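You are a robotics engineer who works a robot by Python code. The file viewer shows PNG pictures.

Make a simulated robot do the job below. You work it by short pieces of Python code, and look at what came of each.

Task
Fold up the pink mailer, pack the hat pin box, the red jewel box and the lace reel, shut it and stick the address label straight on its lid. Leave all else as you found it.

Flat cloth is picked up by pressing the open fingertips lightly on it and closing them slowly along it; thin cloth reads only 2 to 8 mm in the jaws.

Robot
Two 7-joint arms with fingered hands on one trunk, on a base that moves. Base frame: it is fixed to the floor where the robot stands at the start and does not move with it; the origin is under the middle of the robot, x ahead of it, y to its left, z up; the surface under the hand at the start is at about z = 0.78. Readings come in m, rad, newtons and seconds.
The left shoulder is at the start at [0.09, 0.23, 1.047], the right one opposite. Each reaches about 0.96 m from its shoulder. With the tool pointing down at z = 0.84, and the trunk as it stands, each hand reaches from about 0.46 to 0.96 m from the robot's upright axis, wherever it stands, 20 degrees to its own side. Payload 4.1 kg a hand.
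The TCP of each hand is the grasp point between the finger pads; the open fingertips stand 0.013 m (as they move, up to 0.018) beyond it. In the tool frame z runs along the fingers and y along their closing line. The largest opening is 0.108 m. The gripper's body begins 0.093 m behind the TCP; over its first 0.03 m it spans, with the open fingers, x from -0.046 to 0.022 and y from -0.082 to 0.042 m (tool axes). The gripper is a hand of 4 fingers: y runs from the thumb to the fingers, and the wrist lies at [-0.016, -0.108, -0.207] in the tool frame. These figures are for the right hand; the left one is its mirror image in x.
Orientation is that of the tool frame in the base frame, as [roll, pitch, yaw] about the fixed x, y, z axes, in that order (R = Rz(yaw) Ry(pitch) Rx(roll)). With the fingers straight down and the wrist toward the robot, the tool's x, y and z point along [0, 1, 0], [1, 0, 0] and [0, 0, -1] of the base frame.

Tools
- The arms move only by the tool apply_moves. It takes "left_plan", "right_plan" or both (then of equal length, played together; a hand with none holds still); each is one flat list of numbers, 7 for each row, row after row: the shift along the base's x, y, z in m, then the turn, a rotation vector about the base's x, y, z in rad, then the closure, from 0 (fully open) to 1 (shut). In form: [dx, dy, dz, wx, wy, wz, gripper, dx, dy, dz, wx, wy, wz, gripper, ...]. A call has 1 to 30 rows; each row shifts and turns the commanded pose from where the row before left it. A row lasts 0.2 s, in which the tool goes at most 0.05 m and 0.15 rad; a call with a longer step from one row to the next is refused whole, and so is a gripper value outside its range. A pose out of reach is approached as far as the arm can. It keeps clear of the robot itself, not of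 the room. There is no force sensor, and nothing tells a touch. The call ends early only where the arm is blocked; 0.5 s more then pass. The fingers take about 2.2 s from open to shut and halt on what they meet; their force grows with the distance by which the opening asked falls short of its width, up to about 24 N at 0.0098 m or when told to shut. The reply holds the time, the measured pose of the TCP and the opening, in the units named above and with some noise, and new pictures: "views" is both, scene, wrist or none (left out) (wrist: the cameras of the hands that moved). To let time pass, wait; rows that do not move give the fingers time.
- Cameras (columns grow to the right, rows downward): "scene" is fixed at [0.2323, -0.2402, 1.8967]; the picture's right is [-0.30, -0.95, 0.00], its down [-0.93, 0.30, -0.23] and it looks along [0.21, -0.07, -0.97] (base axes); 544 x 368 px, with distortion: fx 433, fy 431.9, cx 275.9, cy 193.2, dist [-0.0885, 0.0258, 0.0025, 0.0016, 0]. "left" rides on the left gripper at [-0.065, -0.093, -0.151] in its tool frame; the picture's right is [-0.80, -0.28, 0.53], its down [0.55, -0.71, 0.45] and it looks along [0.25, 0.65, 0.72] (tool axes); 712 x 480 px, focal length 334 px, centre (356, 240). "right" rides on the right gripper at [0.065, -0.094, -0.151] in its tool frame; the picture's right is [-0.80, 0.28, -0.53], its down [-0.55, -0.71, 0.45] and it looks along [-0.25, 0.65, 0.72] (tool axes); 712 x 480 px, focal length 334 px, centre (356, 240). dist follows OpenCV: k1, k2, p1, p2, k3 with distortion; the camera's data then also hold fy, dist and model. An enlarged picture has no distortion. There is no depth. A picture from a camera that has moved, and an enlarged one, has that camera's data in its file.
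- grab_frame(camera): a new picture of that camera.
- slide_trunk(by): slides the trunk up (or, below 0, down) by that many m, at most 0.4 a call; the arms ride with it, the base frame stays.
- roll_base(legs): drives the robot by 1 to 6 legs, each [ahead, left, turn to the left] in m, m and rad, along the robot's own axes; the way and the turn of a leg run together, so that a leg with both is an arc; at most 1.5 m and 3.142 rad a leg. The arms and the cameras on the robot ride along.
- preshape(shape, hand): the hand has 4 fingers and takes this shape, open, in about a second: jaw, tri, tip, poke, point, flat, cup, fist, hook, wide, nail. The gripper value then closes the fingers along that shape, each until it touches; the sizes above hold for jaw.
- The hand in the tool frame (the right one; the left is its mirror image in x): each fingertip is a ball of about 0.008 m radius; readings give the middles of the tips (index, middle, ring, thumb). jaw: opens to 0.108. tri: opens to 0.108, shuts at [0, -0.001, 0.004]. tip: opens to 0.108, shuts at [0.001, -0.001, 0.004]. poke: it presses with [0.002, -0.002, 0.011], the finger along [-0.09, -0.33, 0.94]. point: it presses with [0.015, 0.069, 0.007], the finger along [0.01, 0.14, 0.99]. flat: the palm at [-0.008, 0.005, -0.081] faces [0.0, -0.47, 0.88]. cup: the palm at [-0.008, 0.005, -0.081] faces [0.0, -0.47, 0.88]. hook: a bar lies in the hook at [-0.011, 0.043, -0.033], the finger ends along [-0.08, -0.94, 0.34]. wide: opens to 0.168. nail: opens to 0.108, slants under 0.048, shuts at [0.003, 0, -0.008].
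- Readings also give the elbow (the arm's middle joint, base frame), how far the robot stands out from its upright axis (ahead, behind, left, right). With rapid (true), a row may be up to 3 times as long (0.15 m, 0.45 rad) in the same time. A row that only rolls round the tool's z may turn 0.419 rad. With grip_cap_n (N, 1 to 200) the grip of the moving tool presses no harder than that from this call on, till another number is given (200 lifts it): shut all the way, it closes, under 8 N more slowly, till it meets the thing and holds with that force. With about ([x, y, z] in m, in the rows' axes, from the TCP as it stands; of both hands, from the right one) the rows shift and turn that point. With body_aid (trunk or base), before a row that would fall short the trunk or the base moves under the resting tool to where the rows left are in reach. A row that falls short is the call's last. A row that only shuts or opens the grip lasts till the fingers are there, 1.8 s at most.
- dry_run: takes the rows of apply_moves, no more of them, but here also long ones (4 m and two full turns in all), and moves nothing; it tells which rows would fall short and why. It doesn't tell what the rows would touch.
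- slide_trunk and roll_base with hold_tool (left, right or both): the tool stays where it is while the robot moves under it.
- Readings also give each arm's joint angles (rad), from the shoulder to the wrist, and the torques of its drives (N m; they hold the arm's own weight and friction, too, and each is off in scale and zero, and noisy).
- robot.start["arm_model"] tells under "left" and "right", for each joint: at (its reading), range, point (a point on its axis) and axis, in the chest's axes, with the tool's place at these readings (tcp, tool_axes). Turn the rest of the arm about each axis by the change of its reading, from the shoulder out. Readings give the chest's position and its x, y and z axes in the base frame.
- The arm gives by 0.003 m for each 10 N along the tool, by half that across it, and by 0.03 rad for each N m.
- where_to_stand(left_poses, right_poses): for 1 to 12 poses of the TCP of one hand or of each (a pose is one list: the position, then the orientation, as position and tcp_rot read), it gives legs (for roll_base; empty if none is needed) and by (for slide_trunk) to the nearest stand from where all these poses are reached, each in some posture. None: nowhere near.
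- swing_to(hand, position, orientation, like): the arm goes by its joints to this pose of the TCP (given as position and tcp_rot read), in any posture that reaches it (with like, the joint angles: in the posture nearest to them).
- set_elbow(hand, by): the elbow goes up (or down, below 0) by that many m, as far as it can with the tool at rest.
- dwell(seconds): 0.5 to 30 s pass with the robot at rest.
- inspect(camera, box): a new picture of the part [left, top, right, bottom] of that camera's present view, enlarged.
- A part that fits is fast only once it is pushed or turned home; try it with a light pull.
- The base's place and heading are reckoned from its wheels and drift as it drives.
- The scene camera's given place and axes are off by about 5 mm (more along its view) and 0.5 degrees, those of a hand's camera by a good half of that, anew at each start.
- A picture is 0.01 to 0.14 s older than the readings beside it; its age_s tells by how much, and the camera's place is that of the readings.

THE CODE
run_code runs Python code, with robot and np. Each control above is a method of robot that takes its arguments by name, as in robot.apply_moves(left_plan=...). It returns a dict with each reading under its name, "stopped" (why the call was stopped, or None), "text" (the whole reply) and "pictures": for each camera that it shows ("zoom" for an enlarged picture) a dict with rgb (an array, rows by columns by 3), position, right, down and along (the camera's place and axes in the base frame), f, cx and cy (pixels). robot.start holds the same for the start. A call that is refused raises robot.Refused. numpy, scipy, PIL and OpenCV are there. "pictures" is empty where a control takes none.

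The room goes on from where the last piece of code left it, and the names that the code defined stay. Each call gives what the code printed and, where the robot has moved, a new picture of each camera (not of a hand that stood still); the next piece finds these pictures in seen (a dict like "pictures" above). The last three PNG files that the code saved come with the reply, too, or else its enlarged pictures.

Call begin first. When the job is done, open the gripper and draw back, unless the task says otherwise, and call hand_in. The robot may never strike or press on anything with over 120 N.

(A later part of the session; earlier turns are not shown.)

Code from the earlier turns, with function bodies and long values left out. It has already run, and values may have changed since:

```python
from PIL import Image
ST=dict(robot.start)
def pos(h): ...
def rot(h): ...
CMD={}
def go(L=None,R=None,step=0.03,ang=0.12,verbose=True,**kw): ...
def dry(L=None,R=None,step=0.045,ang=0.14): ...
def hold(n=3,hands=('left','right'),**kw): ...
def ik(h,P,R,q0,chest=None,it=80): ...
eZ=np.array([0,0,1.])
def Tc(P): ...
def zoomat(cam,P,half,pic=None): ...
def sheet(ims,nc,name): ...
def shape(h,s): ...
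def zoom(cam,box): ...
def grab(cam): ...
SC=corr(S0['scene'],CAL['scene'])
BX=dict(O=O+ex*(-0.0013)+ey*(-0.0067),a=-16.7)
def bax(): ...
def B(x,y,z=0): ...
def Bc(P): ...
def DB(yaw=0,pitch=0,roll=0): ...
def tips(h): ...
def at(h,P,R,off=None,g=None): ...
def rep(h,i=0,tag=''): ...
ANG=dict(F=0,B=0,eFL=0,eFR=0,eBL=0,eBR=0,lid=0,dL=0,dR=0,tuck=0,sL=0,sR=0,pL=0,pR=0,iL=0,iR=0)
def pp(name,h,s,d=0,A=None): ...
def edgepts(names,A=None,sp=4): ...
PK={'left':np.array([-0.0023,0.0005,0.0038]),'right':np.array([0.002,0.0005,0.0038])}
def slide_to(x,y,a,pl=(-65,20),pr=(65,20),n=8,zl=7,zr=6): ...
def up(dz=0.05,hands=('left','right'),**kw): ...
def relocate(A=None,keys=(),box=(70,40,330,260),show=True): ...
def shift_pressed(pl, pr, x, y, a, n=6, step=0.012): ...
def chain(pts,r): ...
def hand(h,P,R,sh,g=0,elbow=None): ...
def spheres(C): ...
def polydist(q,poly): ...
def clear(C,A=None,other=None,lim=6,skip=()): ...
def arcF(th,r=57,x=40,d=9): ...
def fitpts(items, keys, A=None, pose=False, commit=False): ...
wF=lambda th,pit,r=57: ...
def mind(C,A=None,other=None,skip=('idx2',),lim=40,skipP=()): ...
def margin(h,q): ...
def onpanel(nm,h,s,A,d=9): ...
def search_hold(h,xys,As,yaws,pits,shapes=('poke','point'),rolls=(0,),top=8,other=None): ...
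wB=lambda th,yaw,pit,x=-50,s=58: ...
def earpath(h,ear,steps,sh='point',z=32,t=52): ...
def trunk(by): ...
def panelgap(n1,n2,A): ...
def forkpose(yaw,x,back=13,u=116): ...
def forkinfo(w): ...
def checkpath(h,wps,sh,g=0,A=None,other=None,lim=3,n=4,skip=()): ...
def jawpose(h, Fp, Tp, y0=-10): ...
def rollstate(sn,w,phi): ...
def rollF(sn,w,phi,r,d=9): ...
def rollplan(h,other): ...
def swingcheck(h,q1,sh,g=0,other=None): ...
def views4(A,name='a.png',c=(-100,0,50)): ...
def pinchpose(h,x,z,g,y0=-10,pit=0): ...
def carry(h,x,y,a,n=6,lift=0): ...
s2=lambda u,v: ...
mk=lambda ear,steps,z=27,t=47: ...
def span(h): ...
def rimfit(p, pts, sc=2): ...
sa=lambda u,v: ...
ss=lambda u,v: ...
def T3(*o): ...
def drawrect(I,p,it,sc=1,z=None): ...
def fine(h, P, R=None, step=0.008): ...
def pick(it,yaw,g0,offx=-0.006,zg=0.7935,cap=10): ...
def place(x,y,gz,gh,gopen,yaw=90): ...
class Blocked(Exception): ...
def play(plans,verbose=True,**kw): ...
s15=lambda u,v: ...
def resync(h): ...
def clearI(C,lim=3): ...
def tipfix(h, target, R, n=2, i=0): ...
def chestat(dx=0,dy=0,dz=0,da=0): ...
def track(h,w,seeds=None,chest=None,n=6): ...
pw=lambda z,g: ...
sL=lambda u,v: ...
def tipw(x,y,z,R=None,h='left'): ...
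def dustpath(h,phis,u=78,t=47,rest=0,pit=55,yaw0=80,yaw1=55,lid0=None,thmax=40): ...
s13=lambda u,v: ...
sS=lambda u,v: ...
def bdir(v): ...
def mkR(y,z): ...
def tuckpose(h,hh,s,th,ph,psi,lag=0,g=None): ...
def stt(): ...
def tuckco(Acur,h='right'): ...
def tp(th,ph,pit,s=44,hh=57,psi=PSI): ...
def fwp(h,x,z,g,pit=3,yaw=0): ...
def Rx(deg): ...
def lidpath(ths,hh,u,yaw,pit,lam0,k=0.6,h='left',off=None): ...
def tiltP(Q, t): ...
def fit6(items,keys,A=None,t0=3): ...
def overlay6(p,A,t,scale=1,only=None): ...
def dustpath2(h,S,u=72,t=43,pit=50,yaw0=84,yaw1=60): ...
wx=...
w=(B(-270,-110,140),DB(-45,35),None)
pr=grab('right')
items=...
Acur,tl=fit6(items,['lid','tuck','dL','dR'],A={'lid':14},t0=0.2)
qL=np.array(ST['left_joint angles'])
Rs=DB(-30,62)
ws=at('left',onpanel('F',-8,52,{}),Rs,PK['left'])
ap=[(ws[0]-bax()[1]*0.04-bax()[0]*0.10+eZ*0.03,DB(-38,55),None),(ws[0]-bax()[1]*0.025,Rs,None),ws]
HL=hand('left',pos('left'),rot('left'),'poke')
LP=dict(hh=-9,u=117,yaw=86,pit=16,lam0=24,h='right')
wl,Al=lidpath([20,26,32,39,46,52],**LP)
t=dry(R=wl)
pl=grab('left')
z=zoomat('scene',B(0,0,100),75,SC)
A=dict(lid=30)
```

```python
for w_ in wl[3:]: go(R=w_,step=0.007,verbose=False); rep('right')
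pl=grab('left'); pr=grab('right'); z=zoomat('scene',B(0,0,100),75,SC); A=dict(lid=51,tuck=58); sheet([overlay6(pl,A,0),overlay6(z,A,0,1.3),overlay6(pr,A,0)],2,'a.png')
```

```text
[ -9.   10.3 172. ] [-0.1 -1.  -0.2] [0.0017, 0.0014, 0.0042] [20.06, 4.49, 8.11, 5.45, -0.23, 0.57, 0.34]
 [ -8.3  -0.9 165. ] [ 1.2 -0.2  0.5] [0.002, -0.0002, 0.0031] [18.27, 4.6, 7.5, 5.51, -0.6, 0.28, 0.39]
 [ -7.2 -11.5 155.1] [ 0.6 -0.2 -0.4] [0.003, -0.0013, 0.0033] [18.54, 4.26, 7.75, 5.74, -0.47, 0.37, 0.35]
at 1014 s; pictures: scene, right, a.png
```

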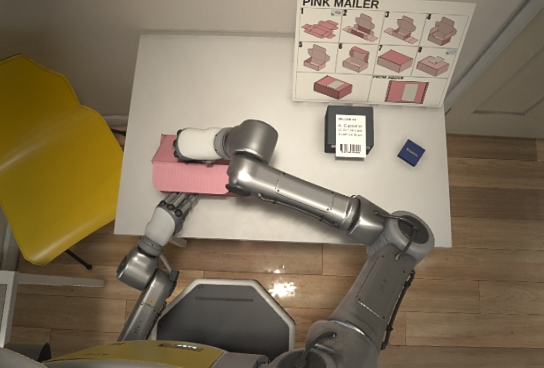

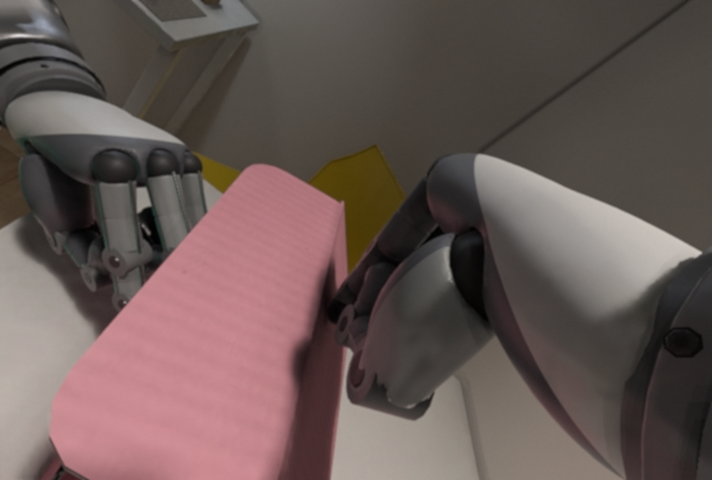

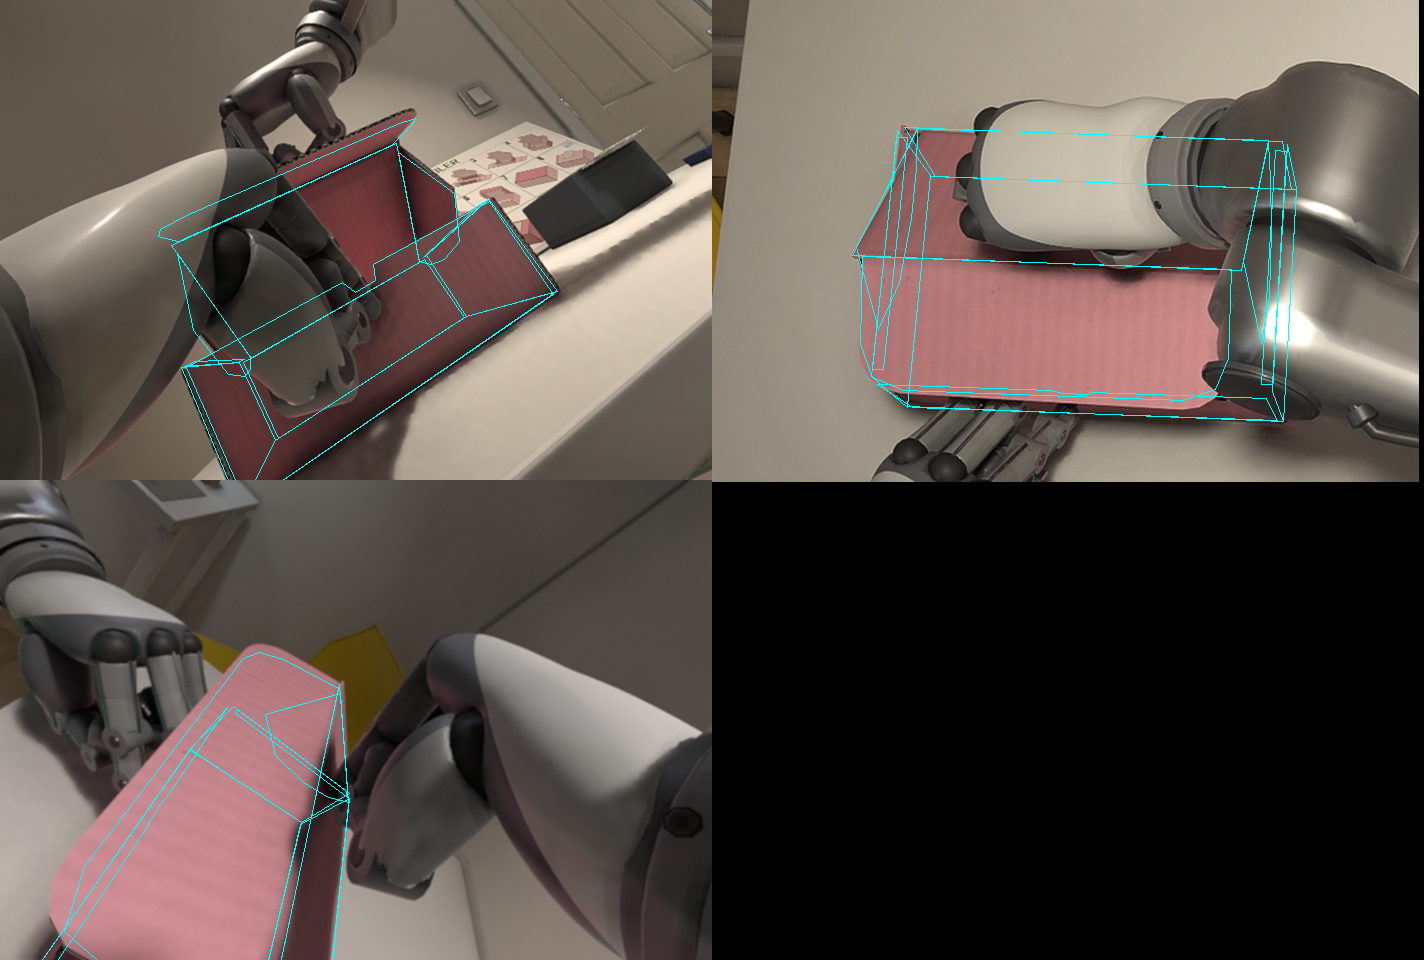

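```python
w=(CMD['left'][0]-bax()[1]*0.055-bax()[0]*0.05+eZ*0.0,None,None); t=dry(L=w); print(t[:80]); assert t.startswith('every'); go(L=w,step=0.015)
HL=hand('left',pos('left'),rot('left'),'poke')
LP['k']=0.5; LP['lam0']=18.3
wl,Al=lidpath([59,66,73],**LP)
for w_,A in zip(wl,Al): print(clear(hand('right',w_[0],w_[1],'poke'),A,HL,10),clear(HL,A,None,15))
t=dry(R=wl); print(t[:60]); assert t.startswith('every')
for w_ in wl: go(R=w_,step=0.007,verbose=False); rep('right')
pl=grab('left'); z=zoomat('scene',B(0,0,100),75,SC); A=dict(lid=72,tuck=58); I=[overlay6(pl,A,0),overlay6(z,A,0,1.3)]
hold(8,('right',),verbose=False)
wl,Al=lidpath([60,48,36,26],**LP); go(R=wl,step=0.012,verbose=False)
pl=grab('left'); pr=grab('right'); z=zoomat('scene',B(0,0,100),75,SC); A=dict(lid=50,tuck=58); sheet(I+[overlay6(pl,A,0),overlay6(z,A,0,1.3)],2,'a.png')
```

```text
every row is in reach
left fingertips at the last pose, as now bent (base frame)
left pos [ 0.4856 -0.0453  0.8348] err [-0.0013 -0.0006 -0.0002] rerr 0.004 w 0.0
{'idx2-lid': 1, 'idx1-lid': 9, 'idx2-tuck': 10} {}
{'idx2-lid': 1, 'idx1-lid': 9} {}
{'idx2-lid': 1} {}
every row is in reach
right fingertips at the last pose, as 
 [ -8.2 -19.8 142.5] [ 2.1  0.1 -1.7] [0.0033, -0.0013, 0.0037] [17.33, 3.88, 7.08, 6.32, -0.75, 0.54, 0.33]
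 [-15.1 -28.4 132.8] [ 0.1  1.1 -0.4] [0.002, 0.0053, 0.0052] [16.16, 3.32, 6.96, 6.39, -0.79, 0.67, 0.32]
 [ -5.9 -37.2 121.5] [-0.5  0.1  0.6] [0.0031, -0.0021, 0.0019] [15.05, 4.59, 6.52, 6.6, -0.83, 0.32, 0.37]
at 1024 s; pictures: scene, right, left, a.png
```

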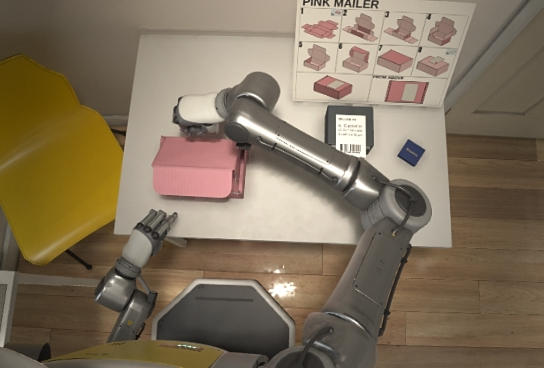

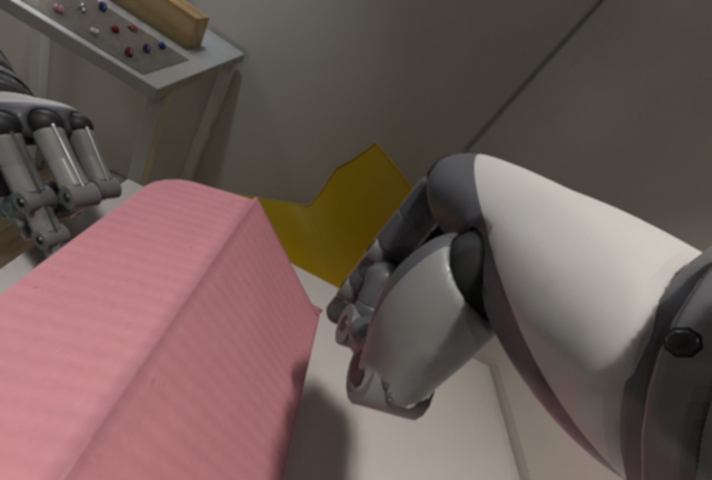

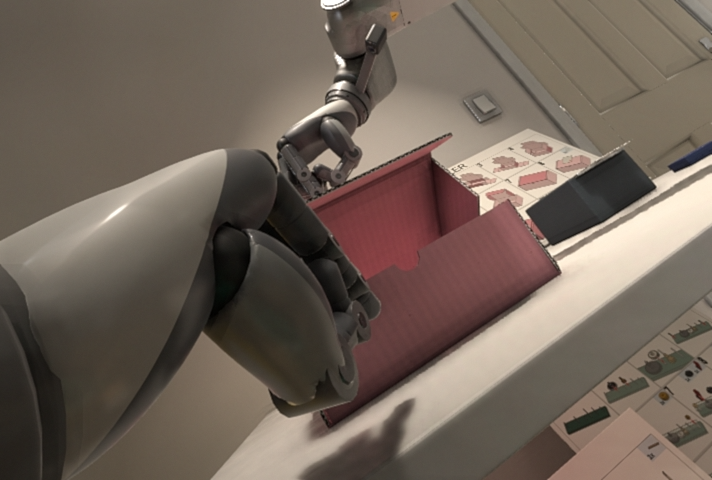

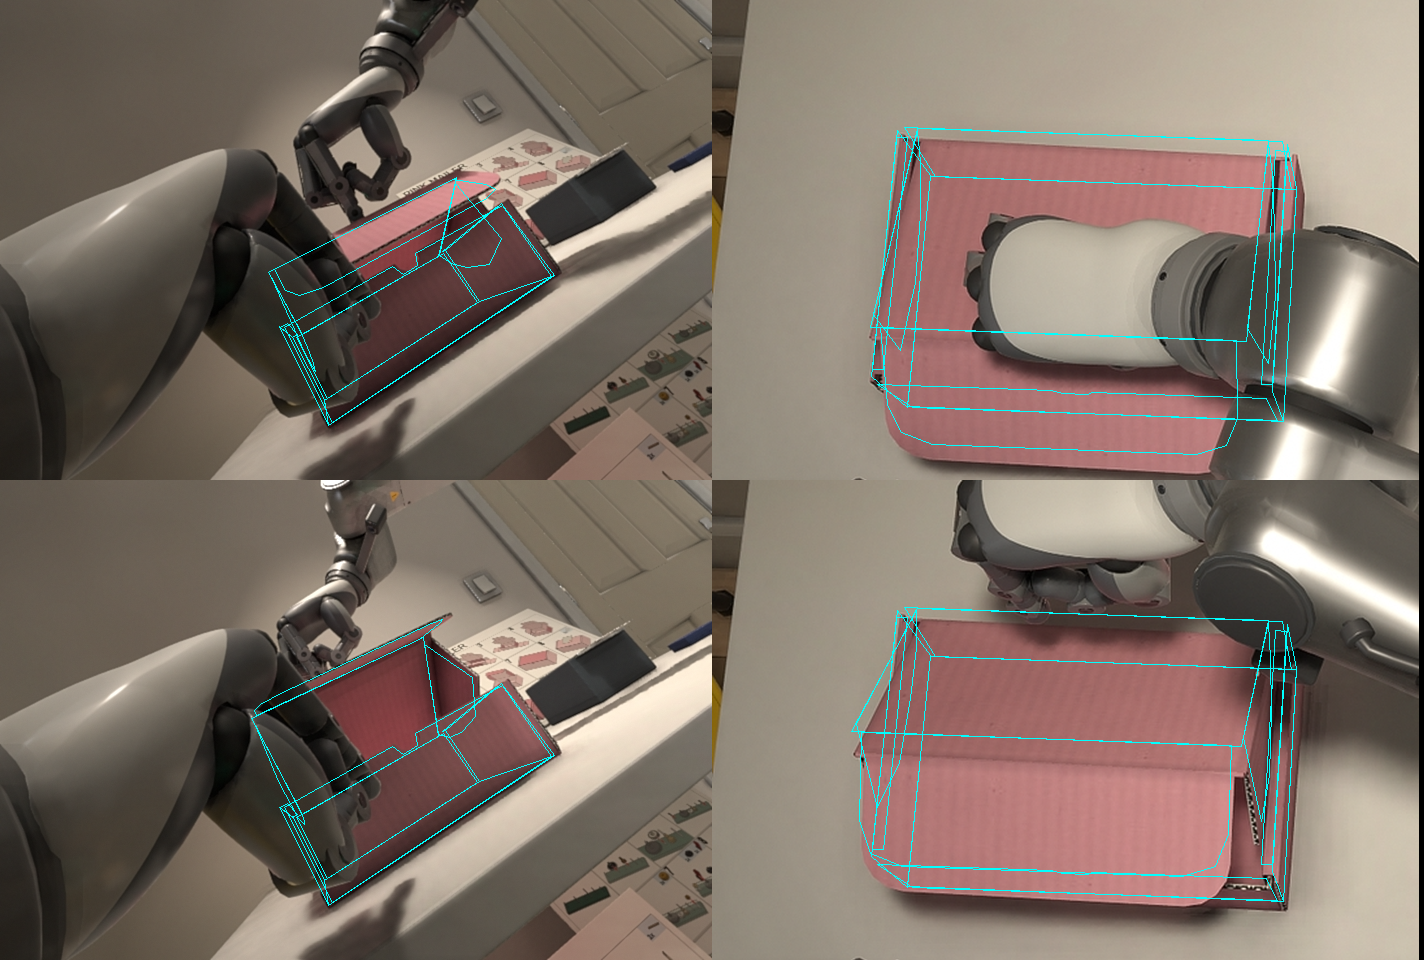

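```python
items=[(z,'lid',(-97,135),sS(854,753)),(z,'lid',(97,135),sS(1246,775)),(z,'dR',(105,64),sS(1257,843)),(z,'tuck',(70,66),sS(1185,906)),(z,'tuck',(-70,66),sS(910,891)),(z,'base',(107.5,0),sS(1287,909)),(z,'sL',(70,74),sS(897,613)),
 (pl,'base',(-107.5,0),(330,427)),(pl,'base',(107.5,0),(561,273)),(pl,'F',(104.5,72),(507,200)),(pl,'dR',(105,64),(479,196)),(pl,'tuck',(70,66),(450,134))]
Acur,tl=fit6(items,['lid','tuck','F'],A={'lid':52},t0=0.2); ANG.update({k:Acur[k] for k in ('lid','tuck')}); ANG.update(dL=88,dR=88); print(Tc(BX['O']),BX['a'])
sheet([overlay6(pl,Acur,tl),overlay6(z,Acur,tl,1.3)],2,'a.png')
Rb=Rx(-17)*DB(86,16); Pb=onpanel('B',0,57,{}); print(Bc(Pb))
wb=[at('right',Pb+bax()[1]*0.015+eZ*0.09,Rb,PK['right']),at('right',Pb+bax()[1]*0.012,Rb,PK['right']),at('right',Pb,Rb,PK['right'])]
checkpath('right',wb,'poke',lim=25); print(dry(R=wb)[:80]); HR=hand('right',wb[-1][0],Rb,'poke')
def tuckpath(S,R,hh=-2,s0=50):
    out=[];As=[]
    for th,ph in S:
        A={'lid':th,'tuck':ph}; s=s0-8*np.radians(max(0,th+ph-110)); out.append(at('left',onpanel('tuck',hh,s,A),R,PK['left'])); As.append(A)
    return out,As
S=[(50,42),(52,55),(53,64),(54,74),(55,84),(56,94),(57,103),(62,106),(67,106)]
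qL=np.array(ST['left_joint angles']); print(qL)
for yaw,pit in ((-30,62),(-35,55),(-20,45),(-40,65)):
    wt,At=tuckpath(S,DB(yaw,pit)); cl={}
    for w_,A in zip(wt,At):
        for k,v in clear(hand('left',w_[0],w_[1],'poke'),A,HR,10).items(): cl[k]=min(v,cl.get(k,99))
    print(yaw,pit,cl,track('left',wt,seeds=[qL]))
print([Bc(w_[0]+w_[1].apply(PK['left'])).tolist() for w_ in wt])
```

```text
{'lid': 51.7, 'tuck': 55.8, 'F': 88.4} pose [ 2.8 -2.9 -0.9  2.8] res [ 0.  2. -1.  1.  5. -2. -0. -0. -4. -0. -1.  0.  3.  1.  1. -3. -1. -0.  1.  2.  1. -1. -9.  3.]
[-0.0597  0.608   0.781 ] -1.0027752757210695
[-0.  80.8 57.8]
clearance: {(1, 'idx2-B'): 12, (1, 'idx1-B'): 14, (1, 'idx2-lid'): 14, (1, 'idx1-lid'): 14, (1, 'thumb0-B'): 19, (1, 'thumb1-B'): 14, (1, 'thumb2-B'): 15, (1, 'thumb0-lid'): 19, (1, 'thumb1-lid'): 14, (1, 'thumb2-lid'): 15, (2, 'thumb0-B'): 12, (2, 'idx1-B'): 2, (2, 'thumb1-B'): 3, (2, 'idx2-B'): 0, (2, 'thumb2-B'): 4, (2, 'thumb0-lid'): 12, (2, 'idx1-lid'): 2, (2, 'thumb1-lid'): 3, (2, 'idx2-lid'): 3, (2, 'thumb2-lid'): 4, (2, 'idx0-B'): 21, (2, 'idx0-lid'): 21}
every row is in reach
right fingertips at the last pose, as now bent (base frame
[-0.543  0.072 -0.426  1.754 -0.59   0.546  0.45 ]
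-30 62 {'idx2-tuck': 0, 'thumb2-tuck': 8, 'thumb1-tuck': 7, 'idx1-tuck': 6} ((np.True_, np.float64(0.08793018017915548)), 0.49, np.float64(0.09), 0.0, array([-0.37,  0.11, -0.61,  2.02, -0.69,  0.09,  0.6 ]), array([-0.34,  0.1 , -0.61,  1.83, -0.24,  0.23,  0.15]))
-35 55 {'idx2-tuck': 0, 'thumb2-tuck': 9, 'thumb1-tuck': 8, 'idx1-tuck': 5, 'ring1-lid': 5, 'ring0-lid': 5, 'ring1-tuck': 5, 'ring0-tuck': 5} ((np.True_, np.float64(0.007620915043132057)), 0.45, np.float64(0.01), 0.0, array([-0.2 ,  0.36, -0.72,  2.07, -0.83, -0.13,  0.95]), array([-0.28,  0.18, -0.59,  1.82, -0.73,  0.15,  0.73]))
-20 45 {'idx2-tuck': 0, 'idx1-tuck': 2, 'ring0-lid': 8, 'mid1-lid': 9, 'mid0-lid': 9, 'ring1-lid': 8, 'ring1-tuck': 8, 'ring0-tuck': 8, 'mid0-tuck': 9, 'mid1-tuck': 9} ((np.True_, 0.35241425294524387), 0.35, np.float64(0.57), 0.0, array([-0.12,  0.33, -0.91,  2.16, -0.89, -0.69,  0.97]), array([-0.08,  0.4 , -0.92,  1.89, -1.21, -0.57,  1.44]))
-40 65 {'idx2-tuck': 0, 'thumb2-tuck': 5, 'thumb1-tuck': 4, 'idx1-tuck': 7, 'ring1-lid': 7, 'ring0-lid': 7, 'ring1-tuck': 7, 'ring0-tuck': 7} ((np.True_, np.float64(0.2182932953853969)), 0.54, np.float64(0.22), 0.0, array([-0.27,  0.25, -0.61,  1.97, -0.61,  0.22,  0.69]), array([-0.23,  0.24, -0.64,  1.76, -0.26,  0.36,  0.32]))
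[[-2.0, -77.4, 173.3], [-2.0, -81.2, 156.5], [-2.0, -80.4, 146.3], [-2.0, -77.4, 136.4], [-2.0, -73.1, 127.7], [-2.0, -67.8, 120.3], [-2.0, -62.4, 114.8], [-2.0, -63.2, 102.9], [-2.0, -65.2, 91.6]]
at 1024 s; pictures: scene, a.png
```

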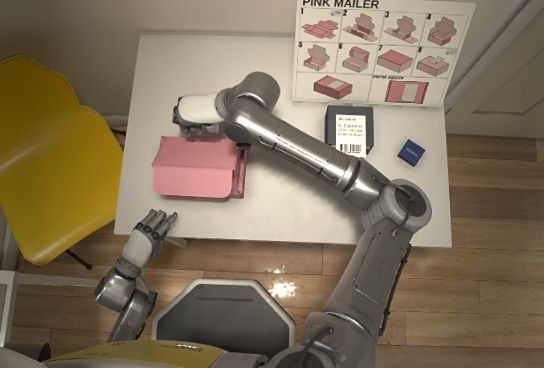

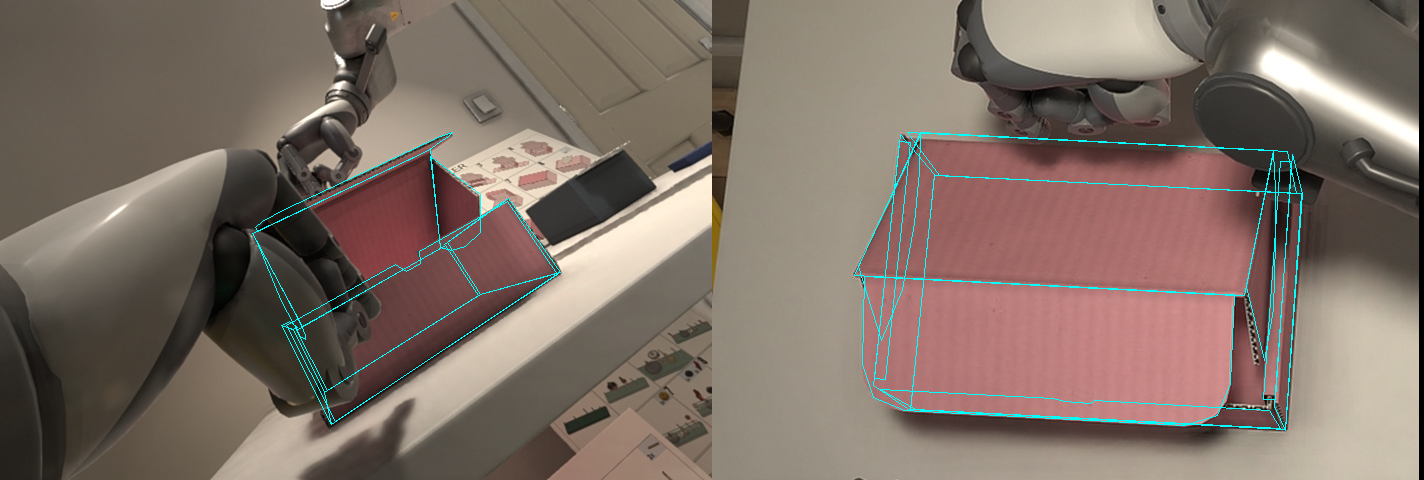

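```python
o=fitpts(items,['lid','tuck','F','B'],pose=True,commit=True); print(Tc(BX['O']),BX['a'])
Rb=Rx(-20)*DB(86,16); Pb=onpanel('B',0,57,{'B':88}); print(Bc(Pb))
wb=[at('right',Pb+bax()[1]*0.015+eZ*0.10,Rb,PK['right']),at('right',Pb+bax()[1]*0.012,Rb,PK['right']),at('right',Pb,Rb,PK['right'])]
c=checkpath('right',wb,'poke',lim=10); t=dry(R=wb); print(t[:50]); assert t.startswith('every')
HR=hand('right',wb[-1][0],Rb,'poke')
Rt=DB(-32,71); wt,At=tuckpath(S,Rt); cl={}
for w_,A in zip(wt,At):
    for k,v in clear(hand('left',w_[0],w_[1],'poke'),A,HR,10).items(): cl[k]=min(v,cl.get(k,99))
print(cl,track('left',wt,seeds=[qL]))
apL=[(CMD['left'][0]+eZ*0.05-bax()[1]*0.0,DB(-31,66),None),(wt[0][0]-bax()[1]*0.06-bax()[0]*0.03+eZ*0.0,Rt,None),wt[0]]
checkpath('left',apL,'poke',lim=12); t=dry(L=apL+wt[1:]); print(t[:150]); assert t.startswith('every')
go(R=wb[:2],step=0.02); go(R=wb[2],step=0.005); rep('right')
go(L=apL,step=0.02); rep('left'); print(ST['left_joint angles'])
pl=grab('left'); pr=grab('right'); z=zoomat('scene',B(0,0,100),75,SC); sheet([overlay6(pl,ANG,0),overlay6(z,ANG,0,1.3),overlay6(pr,ANG,0)],2,'a.png')
```

```text
{'lid': 47.1, 'tuck': 57.7, 'F': 85.7, 'B': 92.6} pose [-0.3 -0.8  0.5] res [ 1.  4. -1. -0.  2.  1.  1. -1. -3.  1. -1. -0.  4.  2.  2. -3. -1. -0.  1.  2.  1.  0. -8.  5.]
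[-0.06    0.6072  0.781 ] -0.5248638449849132
[-0.  80.5 57.9]
clearance: {(2, 'idx2-B'): 5, (2, 'idx1-B'): 9, (2, 'thumb1-B'): 9, (2, 'idx2-lid'): 10, (2, 'idx1-lid'): 9, (2, 'thumb1-lid'): 9}
every row is in reach
right fingertips at the last
{'idx2-tuck': 0, 'thumb2-tuck': 7, 'thumb1-tuck': 6, 'idx1-tuck': 7, 'idx2-F': 3} ((np.True_, np.float64(0.33348500139305914)), 0.51, np.float64(0.33), 0.0, array([-0.41,  0.11, -0.62,  1.95, -0.33,  0.33,  0.22]), array([-0.26,  0.24, -0.74,  1.78,  0.28,  0.47, -0.27]))
clearance: {(2, 'idx2-tuck'): 8}
every row is in reach
left fingertips at the last pose, as now bent (base frame): [[0.523, -0.124, 0.861], [0.501, -0.075, 0.874], [0.509, -0.057, 0.8
right pos [ 0.6794 -0.1868  0.8413] err [-0.0005 -0.0005 -0.0002] rerr 0.005 w 0.0
right pos [ 0.6689 -0.1819  0.841 ] err [ 0.0002  0.0002 -0.0005] rerr 0.003 w 0.0
 [ 0.4 79.3 58.3] [ 0.2  0.2 -0.5] [0.0035, -0.0001, 0.0032] [24.99, 4.44, 7.81, 5.51, 0.27, 0.02, 0.25]
left pos [ 0.5063 -0.1129  0.9404] err [ 0.0007  0.     -0.0014] rerr 0.007 w 0.0
 [ -3.5 -91.2 158.1] [ 0.7  0.  -1.4] [-0.0014, -0.0003, 0.0031] [0.12, -2.66, -0.48, 6.41, -0.26, 0.86, 0.14]
[-0.443, 0.024, -0.527, 1.899, -0.627, 0.426, 0.492]
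at 1031 s; pictures: scene, right, left, a.png
```

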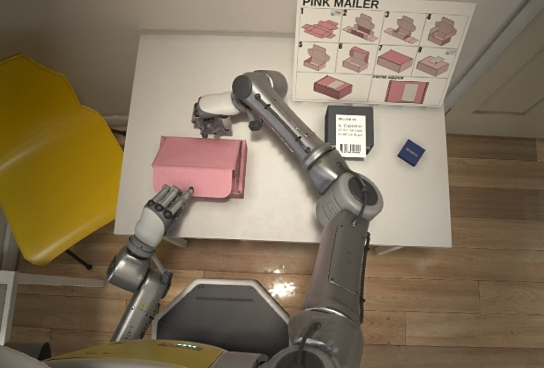

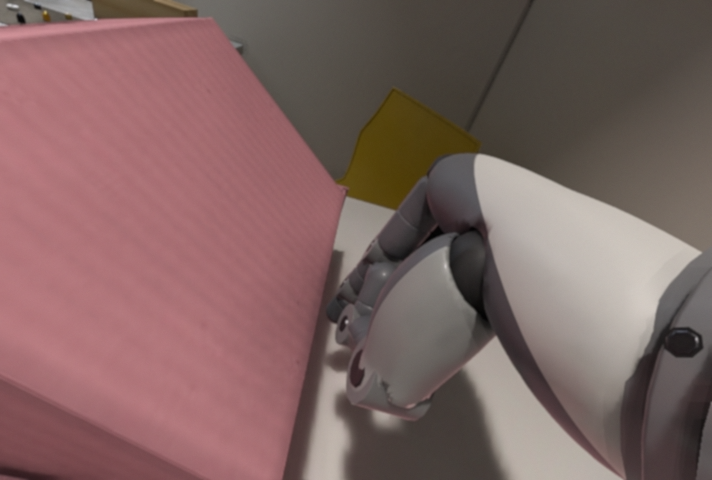

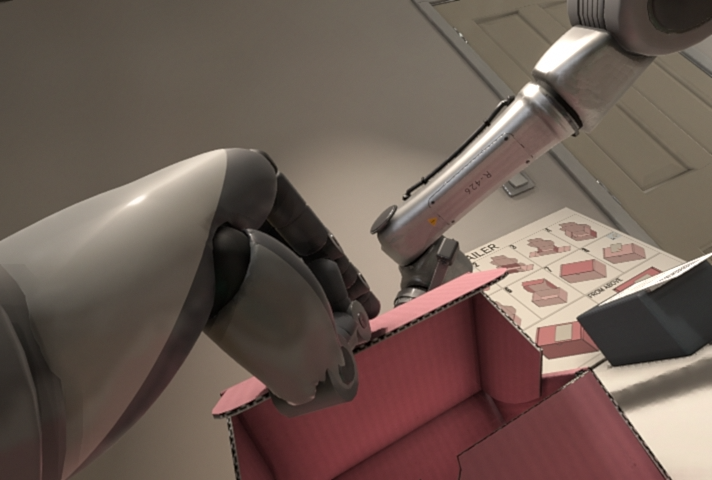

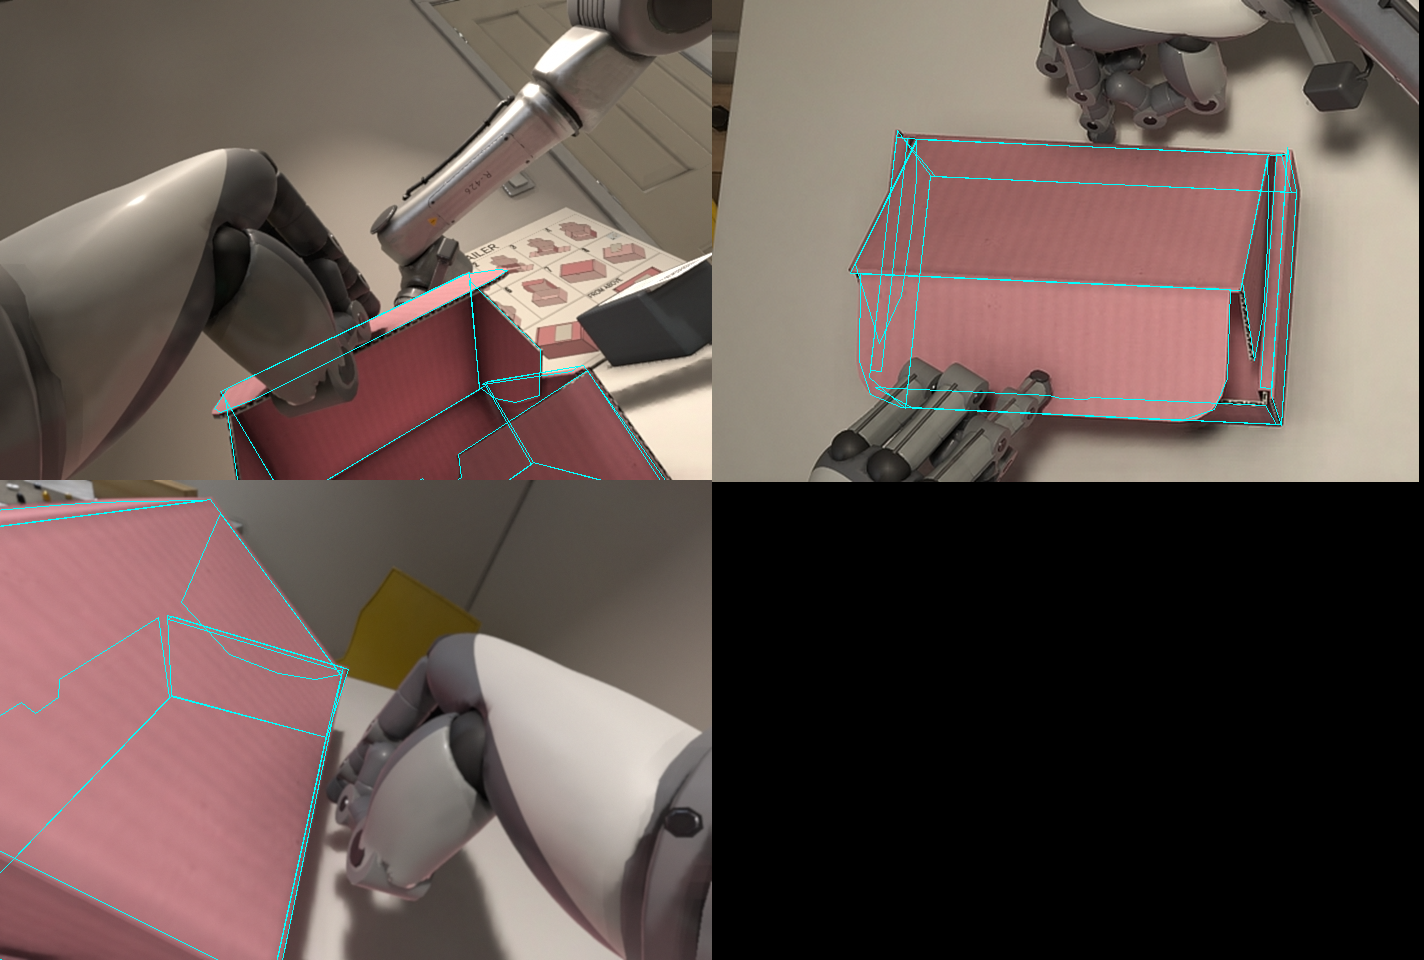

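```python
go(R=(CMD['right'][0]-bax()[1]*0.002,None,None),verbose=False)
def tuckpath(S,R,hh=-1,s0=49):
    out=[];As=[]
    for th,ph,b in S:
        A={'lid':th-(b-90),'tuck':ph,'B':b}; s=s0-8*np.radians(max(0,th+ph-108)); out.append(at('left',onpanel('tuck',hh,s,A),R,PK['left'])); As.append(A)
    return out,As
S=[(49.7,52,92.6),(50,58,92.6),(50.5,66,92.5),(51.5,76,92),(52.5,86,91),(53.5,95,90),(54.5,103,89)]
wt,At=tuckpath(S,Rt); print([Bc(w_[0]+w_[1].apply(PK['left'])).tolist() for w_ in wt])
go(L=wt[:5],step=0.005); rep('left'); rep('right')
pl=grab('left'); z=zoomat('scene',B(0,0,100),75,SC); A=At[4]; sheet([overlay6(pl,A,0),overlay6(z,A,0,1.3)],2,'a.png')
```

```text
[[-1.0, -86.5, 159.3], [-1.0, -86.6, 153.3], [-1.0, -84.6, 145.7], [-1.0, -80.9, 136.2], [-1.0, -75.2, 127.8], [-1.0, -69.3, 121.2], [-1.0, -63.6, 116.1]]
left pos [ 0.5199 -0.1208  0.9098] err [-0.0006 -0.0012  0.0002] rerr 0.007 w 0.0
 [ -0.9 -75.7 127.5] [-0.6 -1.2  0.2] [-0.0014, -0.0003, 0.0031] [1.02, -3.7, 0.01, 5.67, -0.25, 0.32, -0.06]
 [-1.6 78.6 57.1] [ 0.6  0.2 -1.1] [0.0026, 0.0017, 0.0039] [25.0, 3.73, 7.29, 6.12, 0.55, -0.23, 0.36]
at 1034 s; pictures: scene, left, a.png
```

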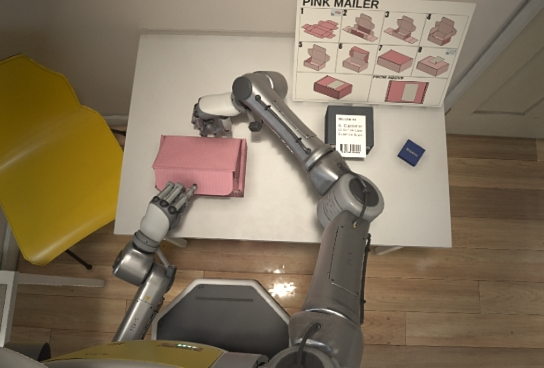

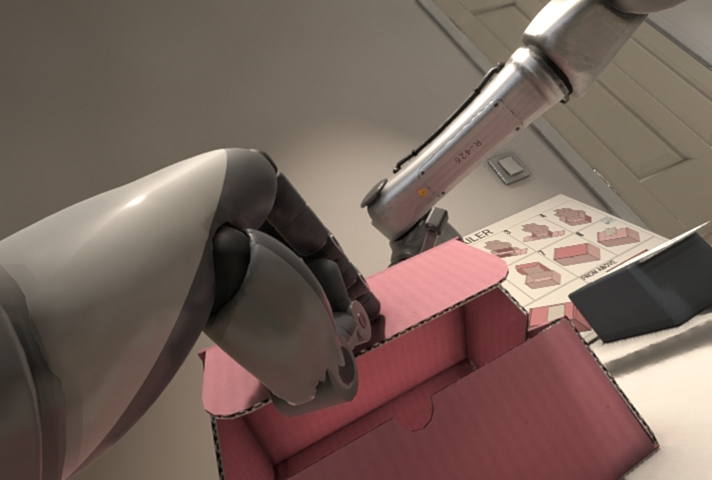

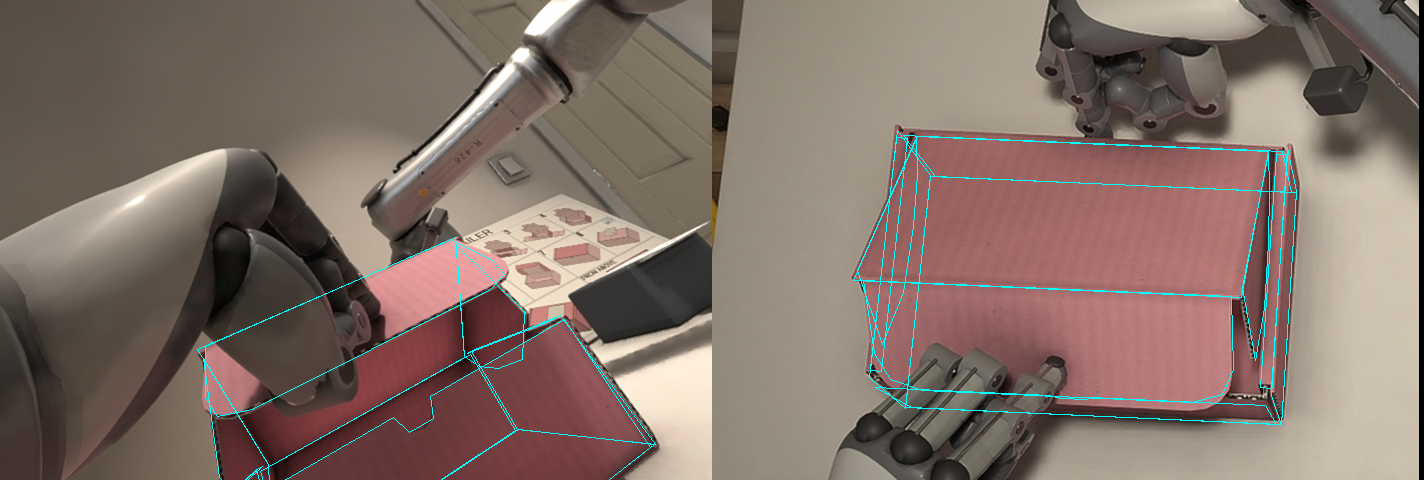

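```python
go(L=wt[5:],step=0.005); rep('left'); rep('right')
pl=grab('left'); z=zoomat('scene',B(0,0,100),75,SC); z2=zoomat('scene',B(80,-55,90),22,SC); zl=zoom('left',[400,200,670,382]); A=At[-1]
sheet([overlay6(pl,A,0),overlay6(z,A,0,1.3),Image.fromarray(zl['rgb']),Image.fromarray(z2['rgb']).resize((707,482))],2,'a.png')
```

```text
left pos [ 0.5301 -0.1235  0.8992] err [-0.0013  0.0002  0.0013] rerr 0.007 w 0.0
 [ -1.6 -65.4 117.2] [-1.3  0.2  1.3] [-0.0018, 0.0, 0.003] [1.67, -3.35, 0.37, 5.94, -0.16, 0.04, -0.07]
 [-0.6 79.8 56.3] [ 1.   0.3 -1. ] [0.0014, 0.0004, 0.0041] [24.23, 3.49, 6.8, 6.17, 0.69, -0.62, 0.41]
at 1035 s; pictures: scene, left, a.png
```

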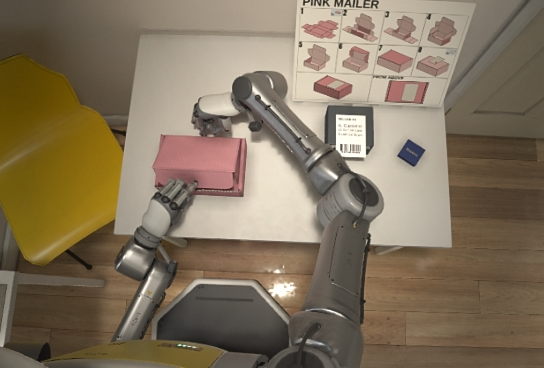

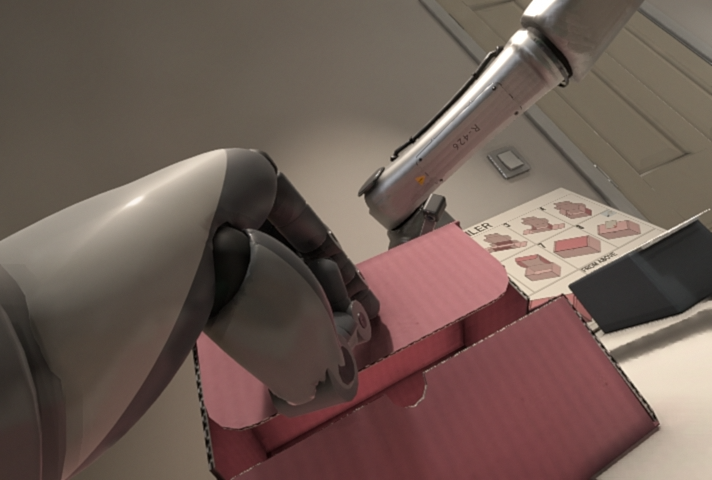

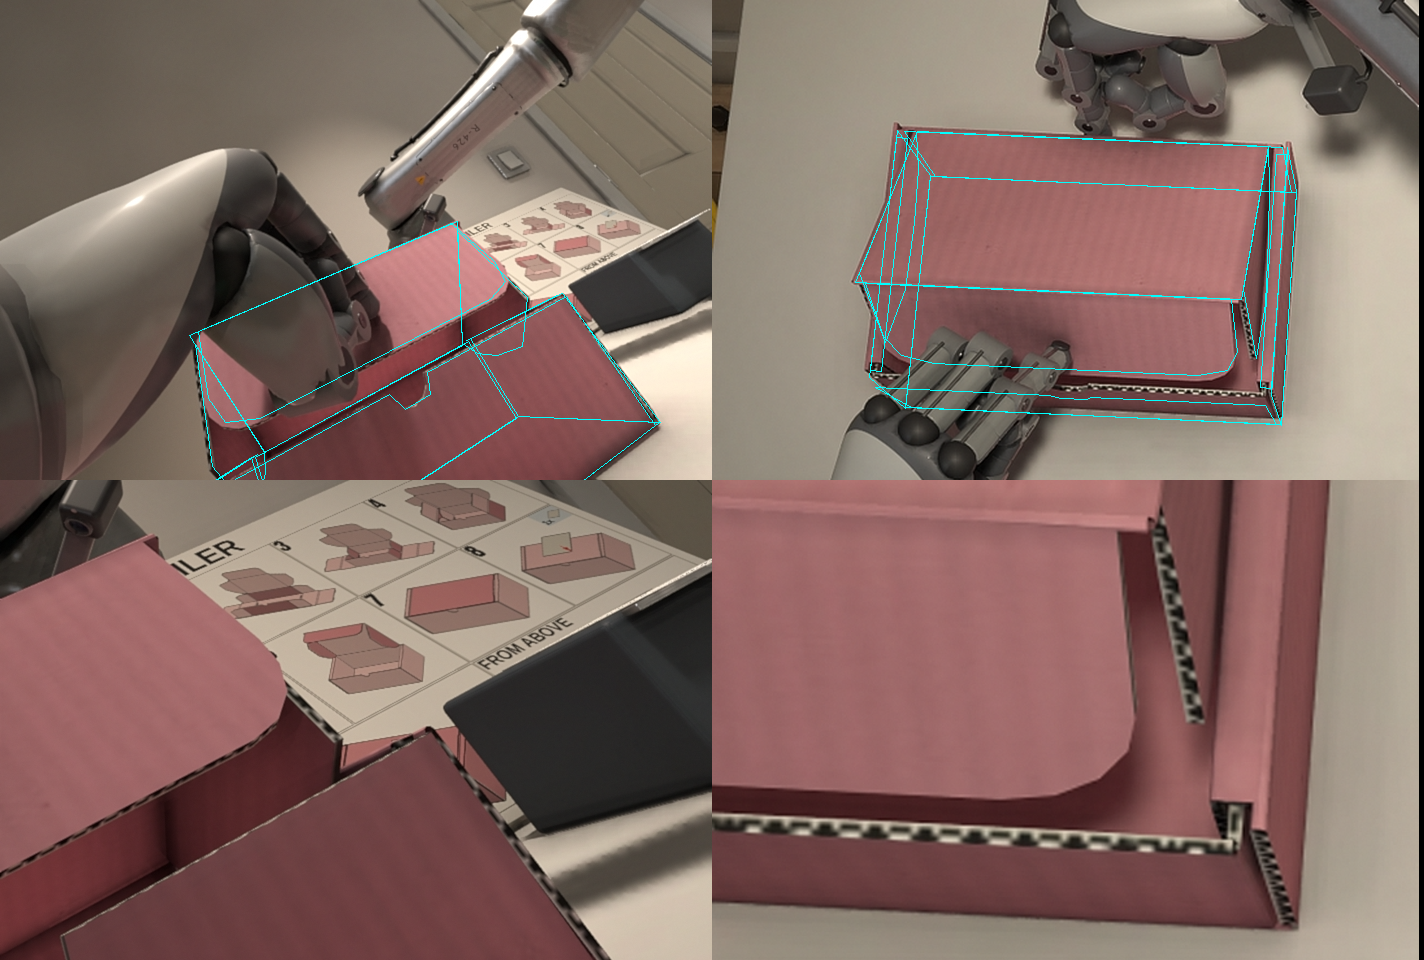

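```python
items=[(z,'lid',(-97,135),s13(853,283)),(z,'lid',(97,135),s13(1244,302)),(z2,'tuck',(70,66),sS(1030,799)),(z,'sL',(70,74),s13(895,124)),(z2,'base',(107.5,0),sS(1297,927)),(z2,'F',(104.5,72),sS(1237,849)),(z,'F',(-104.5,72),s13(875,376)),(z,'B',(104.5,72),s13(1283,147)),
 (pl,'lid',(97,135),(459,222)),(pl,'base',(107.5,0),(660,426)),(pl,'F',(104.5,72),(564,295)),(pl,'tuck',(70,66),(492,303)),(pl,'tuck',(-70,66),(240,427))]
o=fitpts(items,['lid','tuck','F','B'],A={'lid':55,'tuck':100,'B':90},pose=True); Acur={**ANG,**o}
hg=pp('lid',0,0,0,Acur); tp_=pp('tuck',0,66,0,Acur); ft=pp('F',0,72,0,Acur); print(hg,tp_,ft,np.linalg.norm(tp_-hg),np.linalg.norm(ft-hg),tuckco(Acur,'left')[0])
sheet([overlay6(pl,Acur,0),overlay6(z,Acur,0,1.3),overlay6(zl,Acur,0),overlay6(z2,Acur,0,1.3)],2,'a.png')
```

```text
{'lid': 55.0, 'tuck': 100.3, 'F': 87.2, 'B': 90.8} pose [0.1 3.1 0.1] res [  3.   3.  -1.   1. -16.  -1.   2.   1.   1.   2.   4.   1.   1.   2.  -0.  -1.   0.   2.  -6.  -4.  -3.   3.   4.  -3.  21.  -5.]
[ 0.     68.4947 73.193 ] [  0.     -69.9005  88.7335] [  0.     -73.0172  73.114 ] 139.26501544403266 141.5119284584401 [-1.7, 39.4, -10.3]
at 1035 s; pictures: a.png
```

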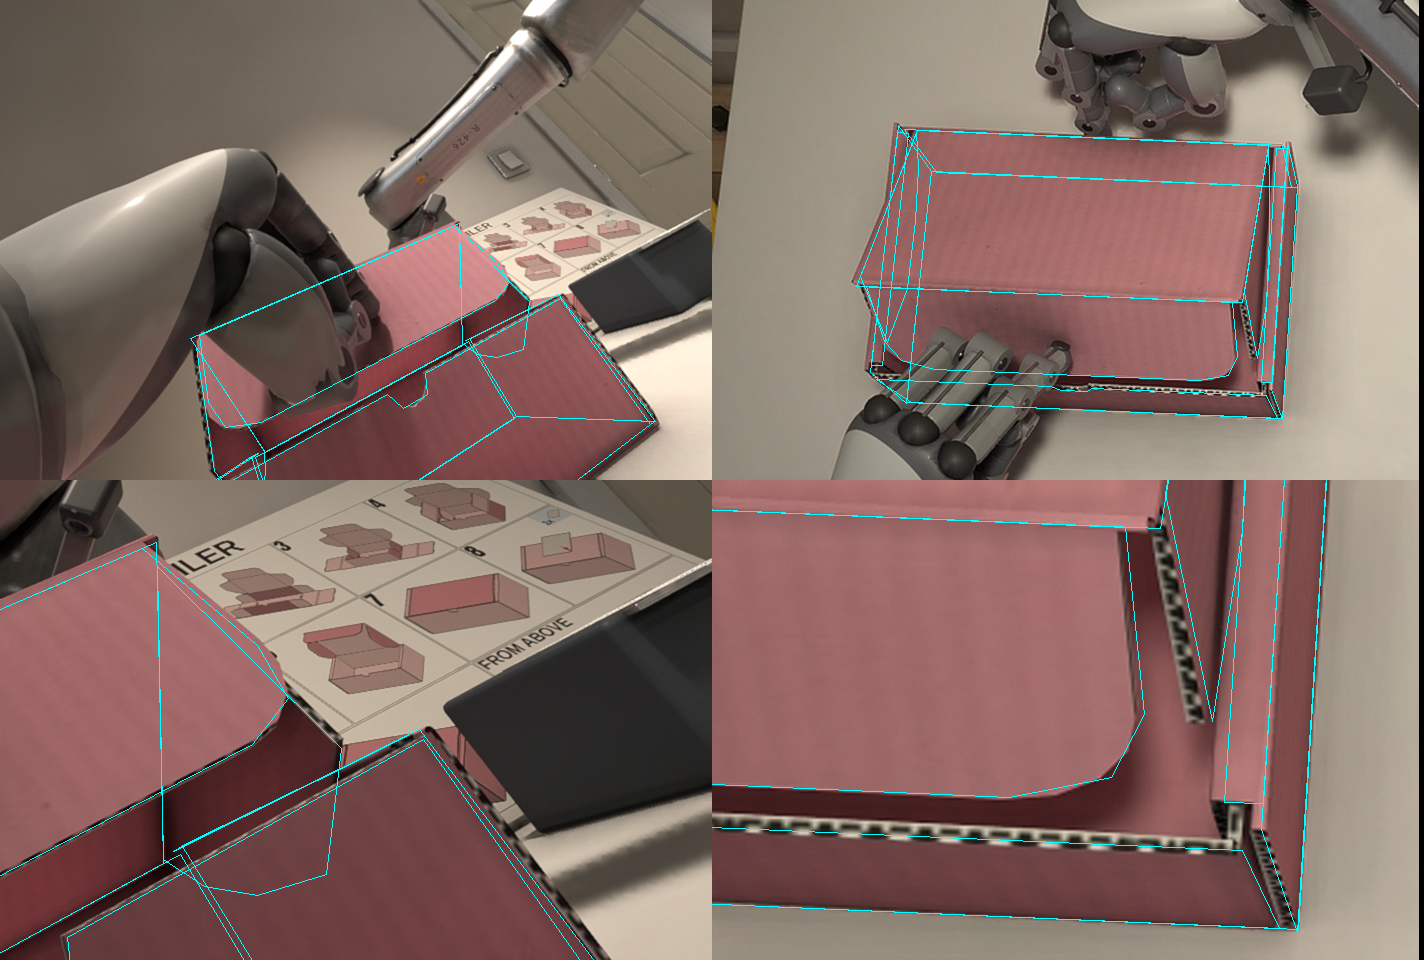

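```python
ANG.update(o); p0=CMD['left'][0].copy()
def fing(dth,dph):
    A={'lid':ANG['lid']+dth,'tuck':ANG['tuck']+dph}; return onpanel('tuck',0,39.4-8*np.radians(dth+dph),A,10)-onpanel('tuck',0,39.4,{},10)
go(L=[(p0+fing(0.5,4.8),None,None),(p0+fing(3,5),None,None),(p0+fing(5.5,5),None,None)],step=0.003); rep('left')
z2=zoomat('scene',B(80,-55,90),22,SC); I=[Image.fromarray(z2['rgb']).resize((707,482))]
go(L=[(p0+fing(8.5,5),None,None),(p0+fing(11.5,4.5),None,None)],step=0.003); rep('left')
pl=grab('left'); z=zoomat('scene',B(0,0,100),75,SC); z2=zoomat('scene',B(80,-55,90),22,SC); A={'lid':ANG['lid']+11,'tuck':104.5}
sheet([overlay6(pl,A,0),overlay6(z,A,0,1.3)]+I+[Image.fromarray(z2['rgb']).resize((707,482))],2,'a.png')
```

```text
left pos [ 0.5313 -0.1216  0.8844] err [0.     0.002  0.0002] rerr 0.006 w 0.0
 [ -5.2 -73.7  96.2] [0.  2.  0.2] [-0.0037, -0.0077, -0.0001] [1.93, -3.45, -0.19, 6.16, -0.26, 0.55, 0.0]
left pos [ 0.5286 -0.122   0.8702] err [-0.0002  0.0007 -0.0005] rerr 0.009 w 0.0
 [ -2.8 -74.2  85.4] [-0.2  0.7 -0.5] [-0.0036, -0.0038, 0.0008] [1.67, -3.37, -0.11, 6.23, -0.28, 0.43, 0.04]
at 1039 s; pictures: scene, left, a.png
```

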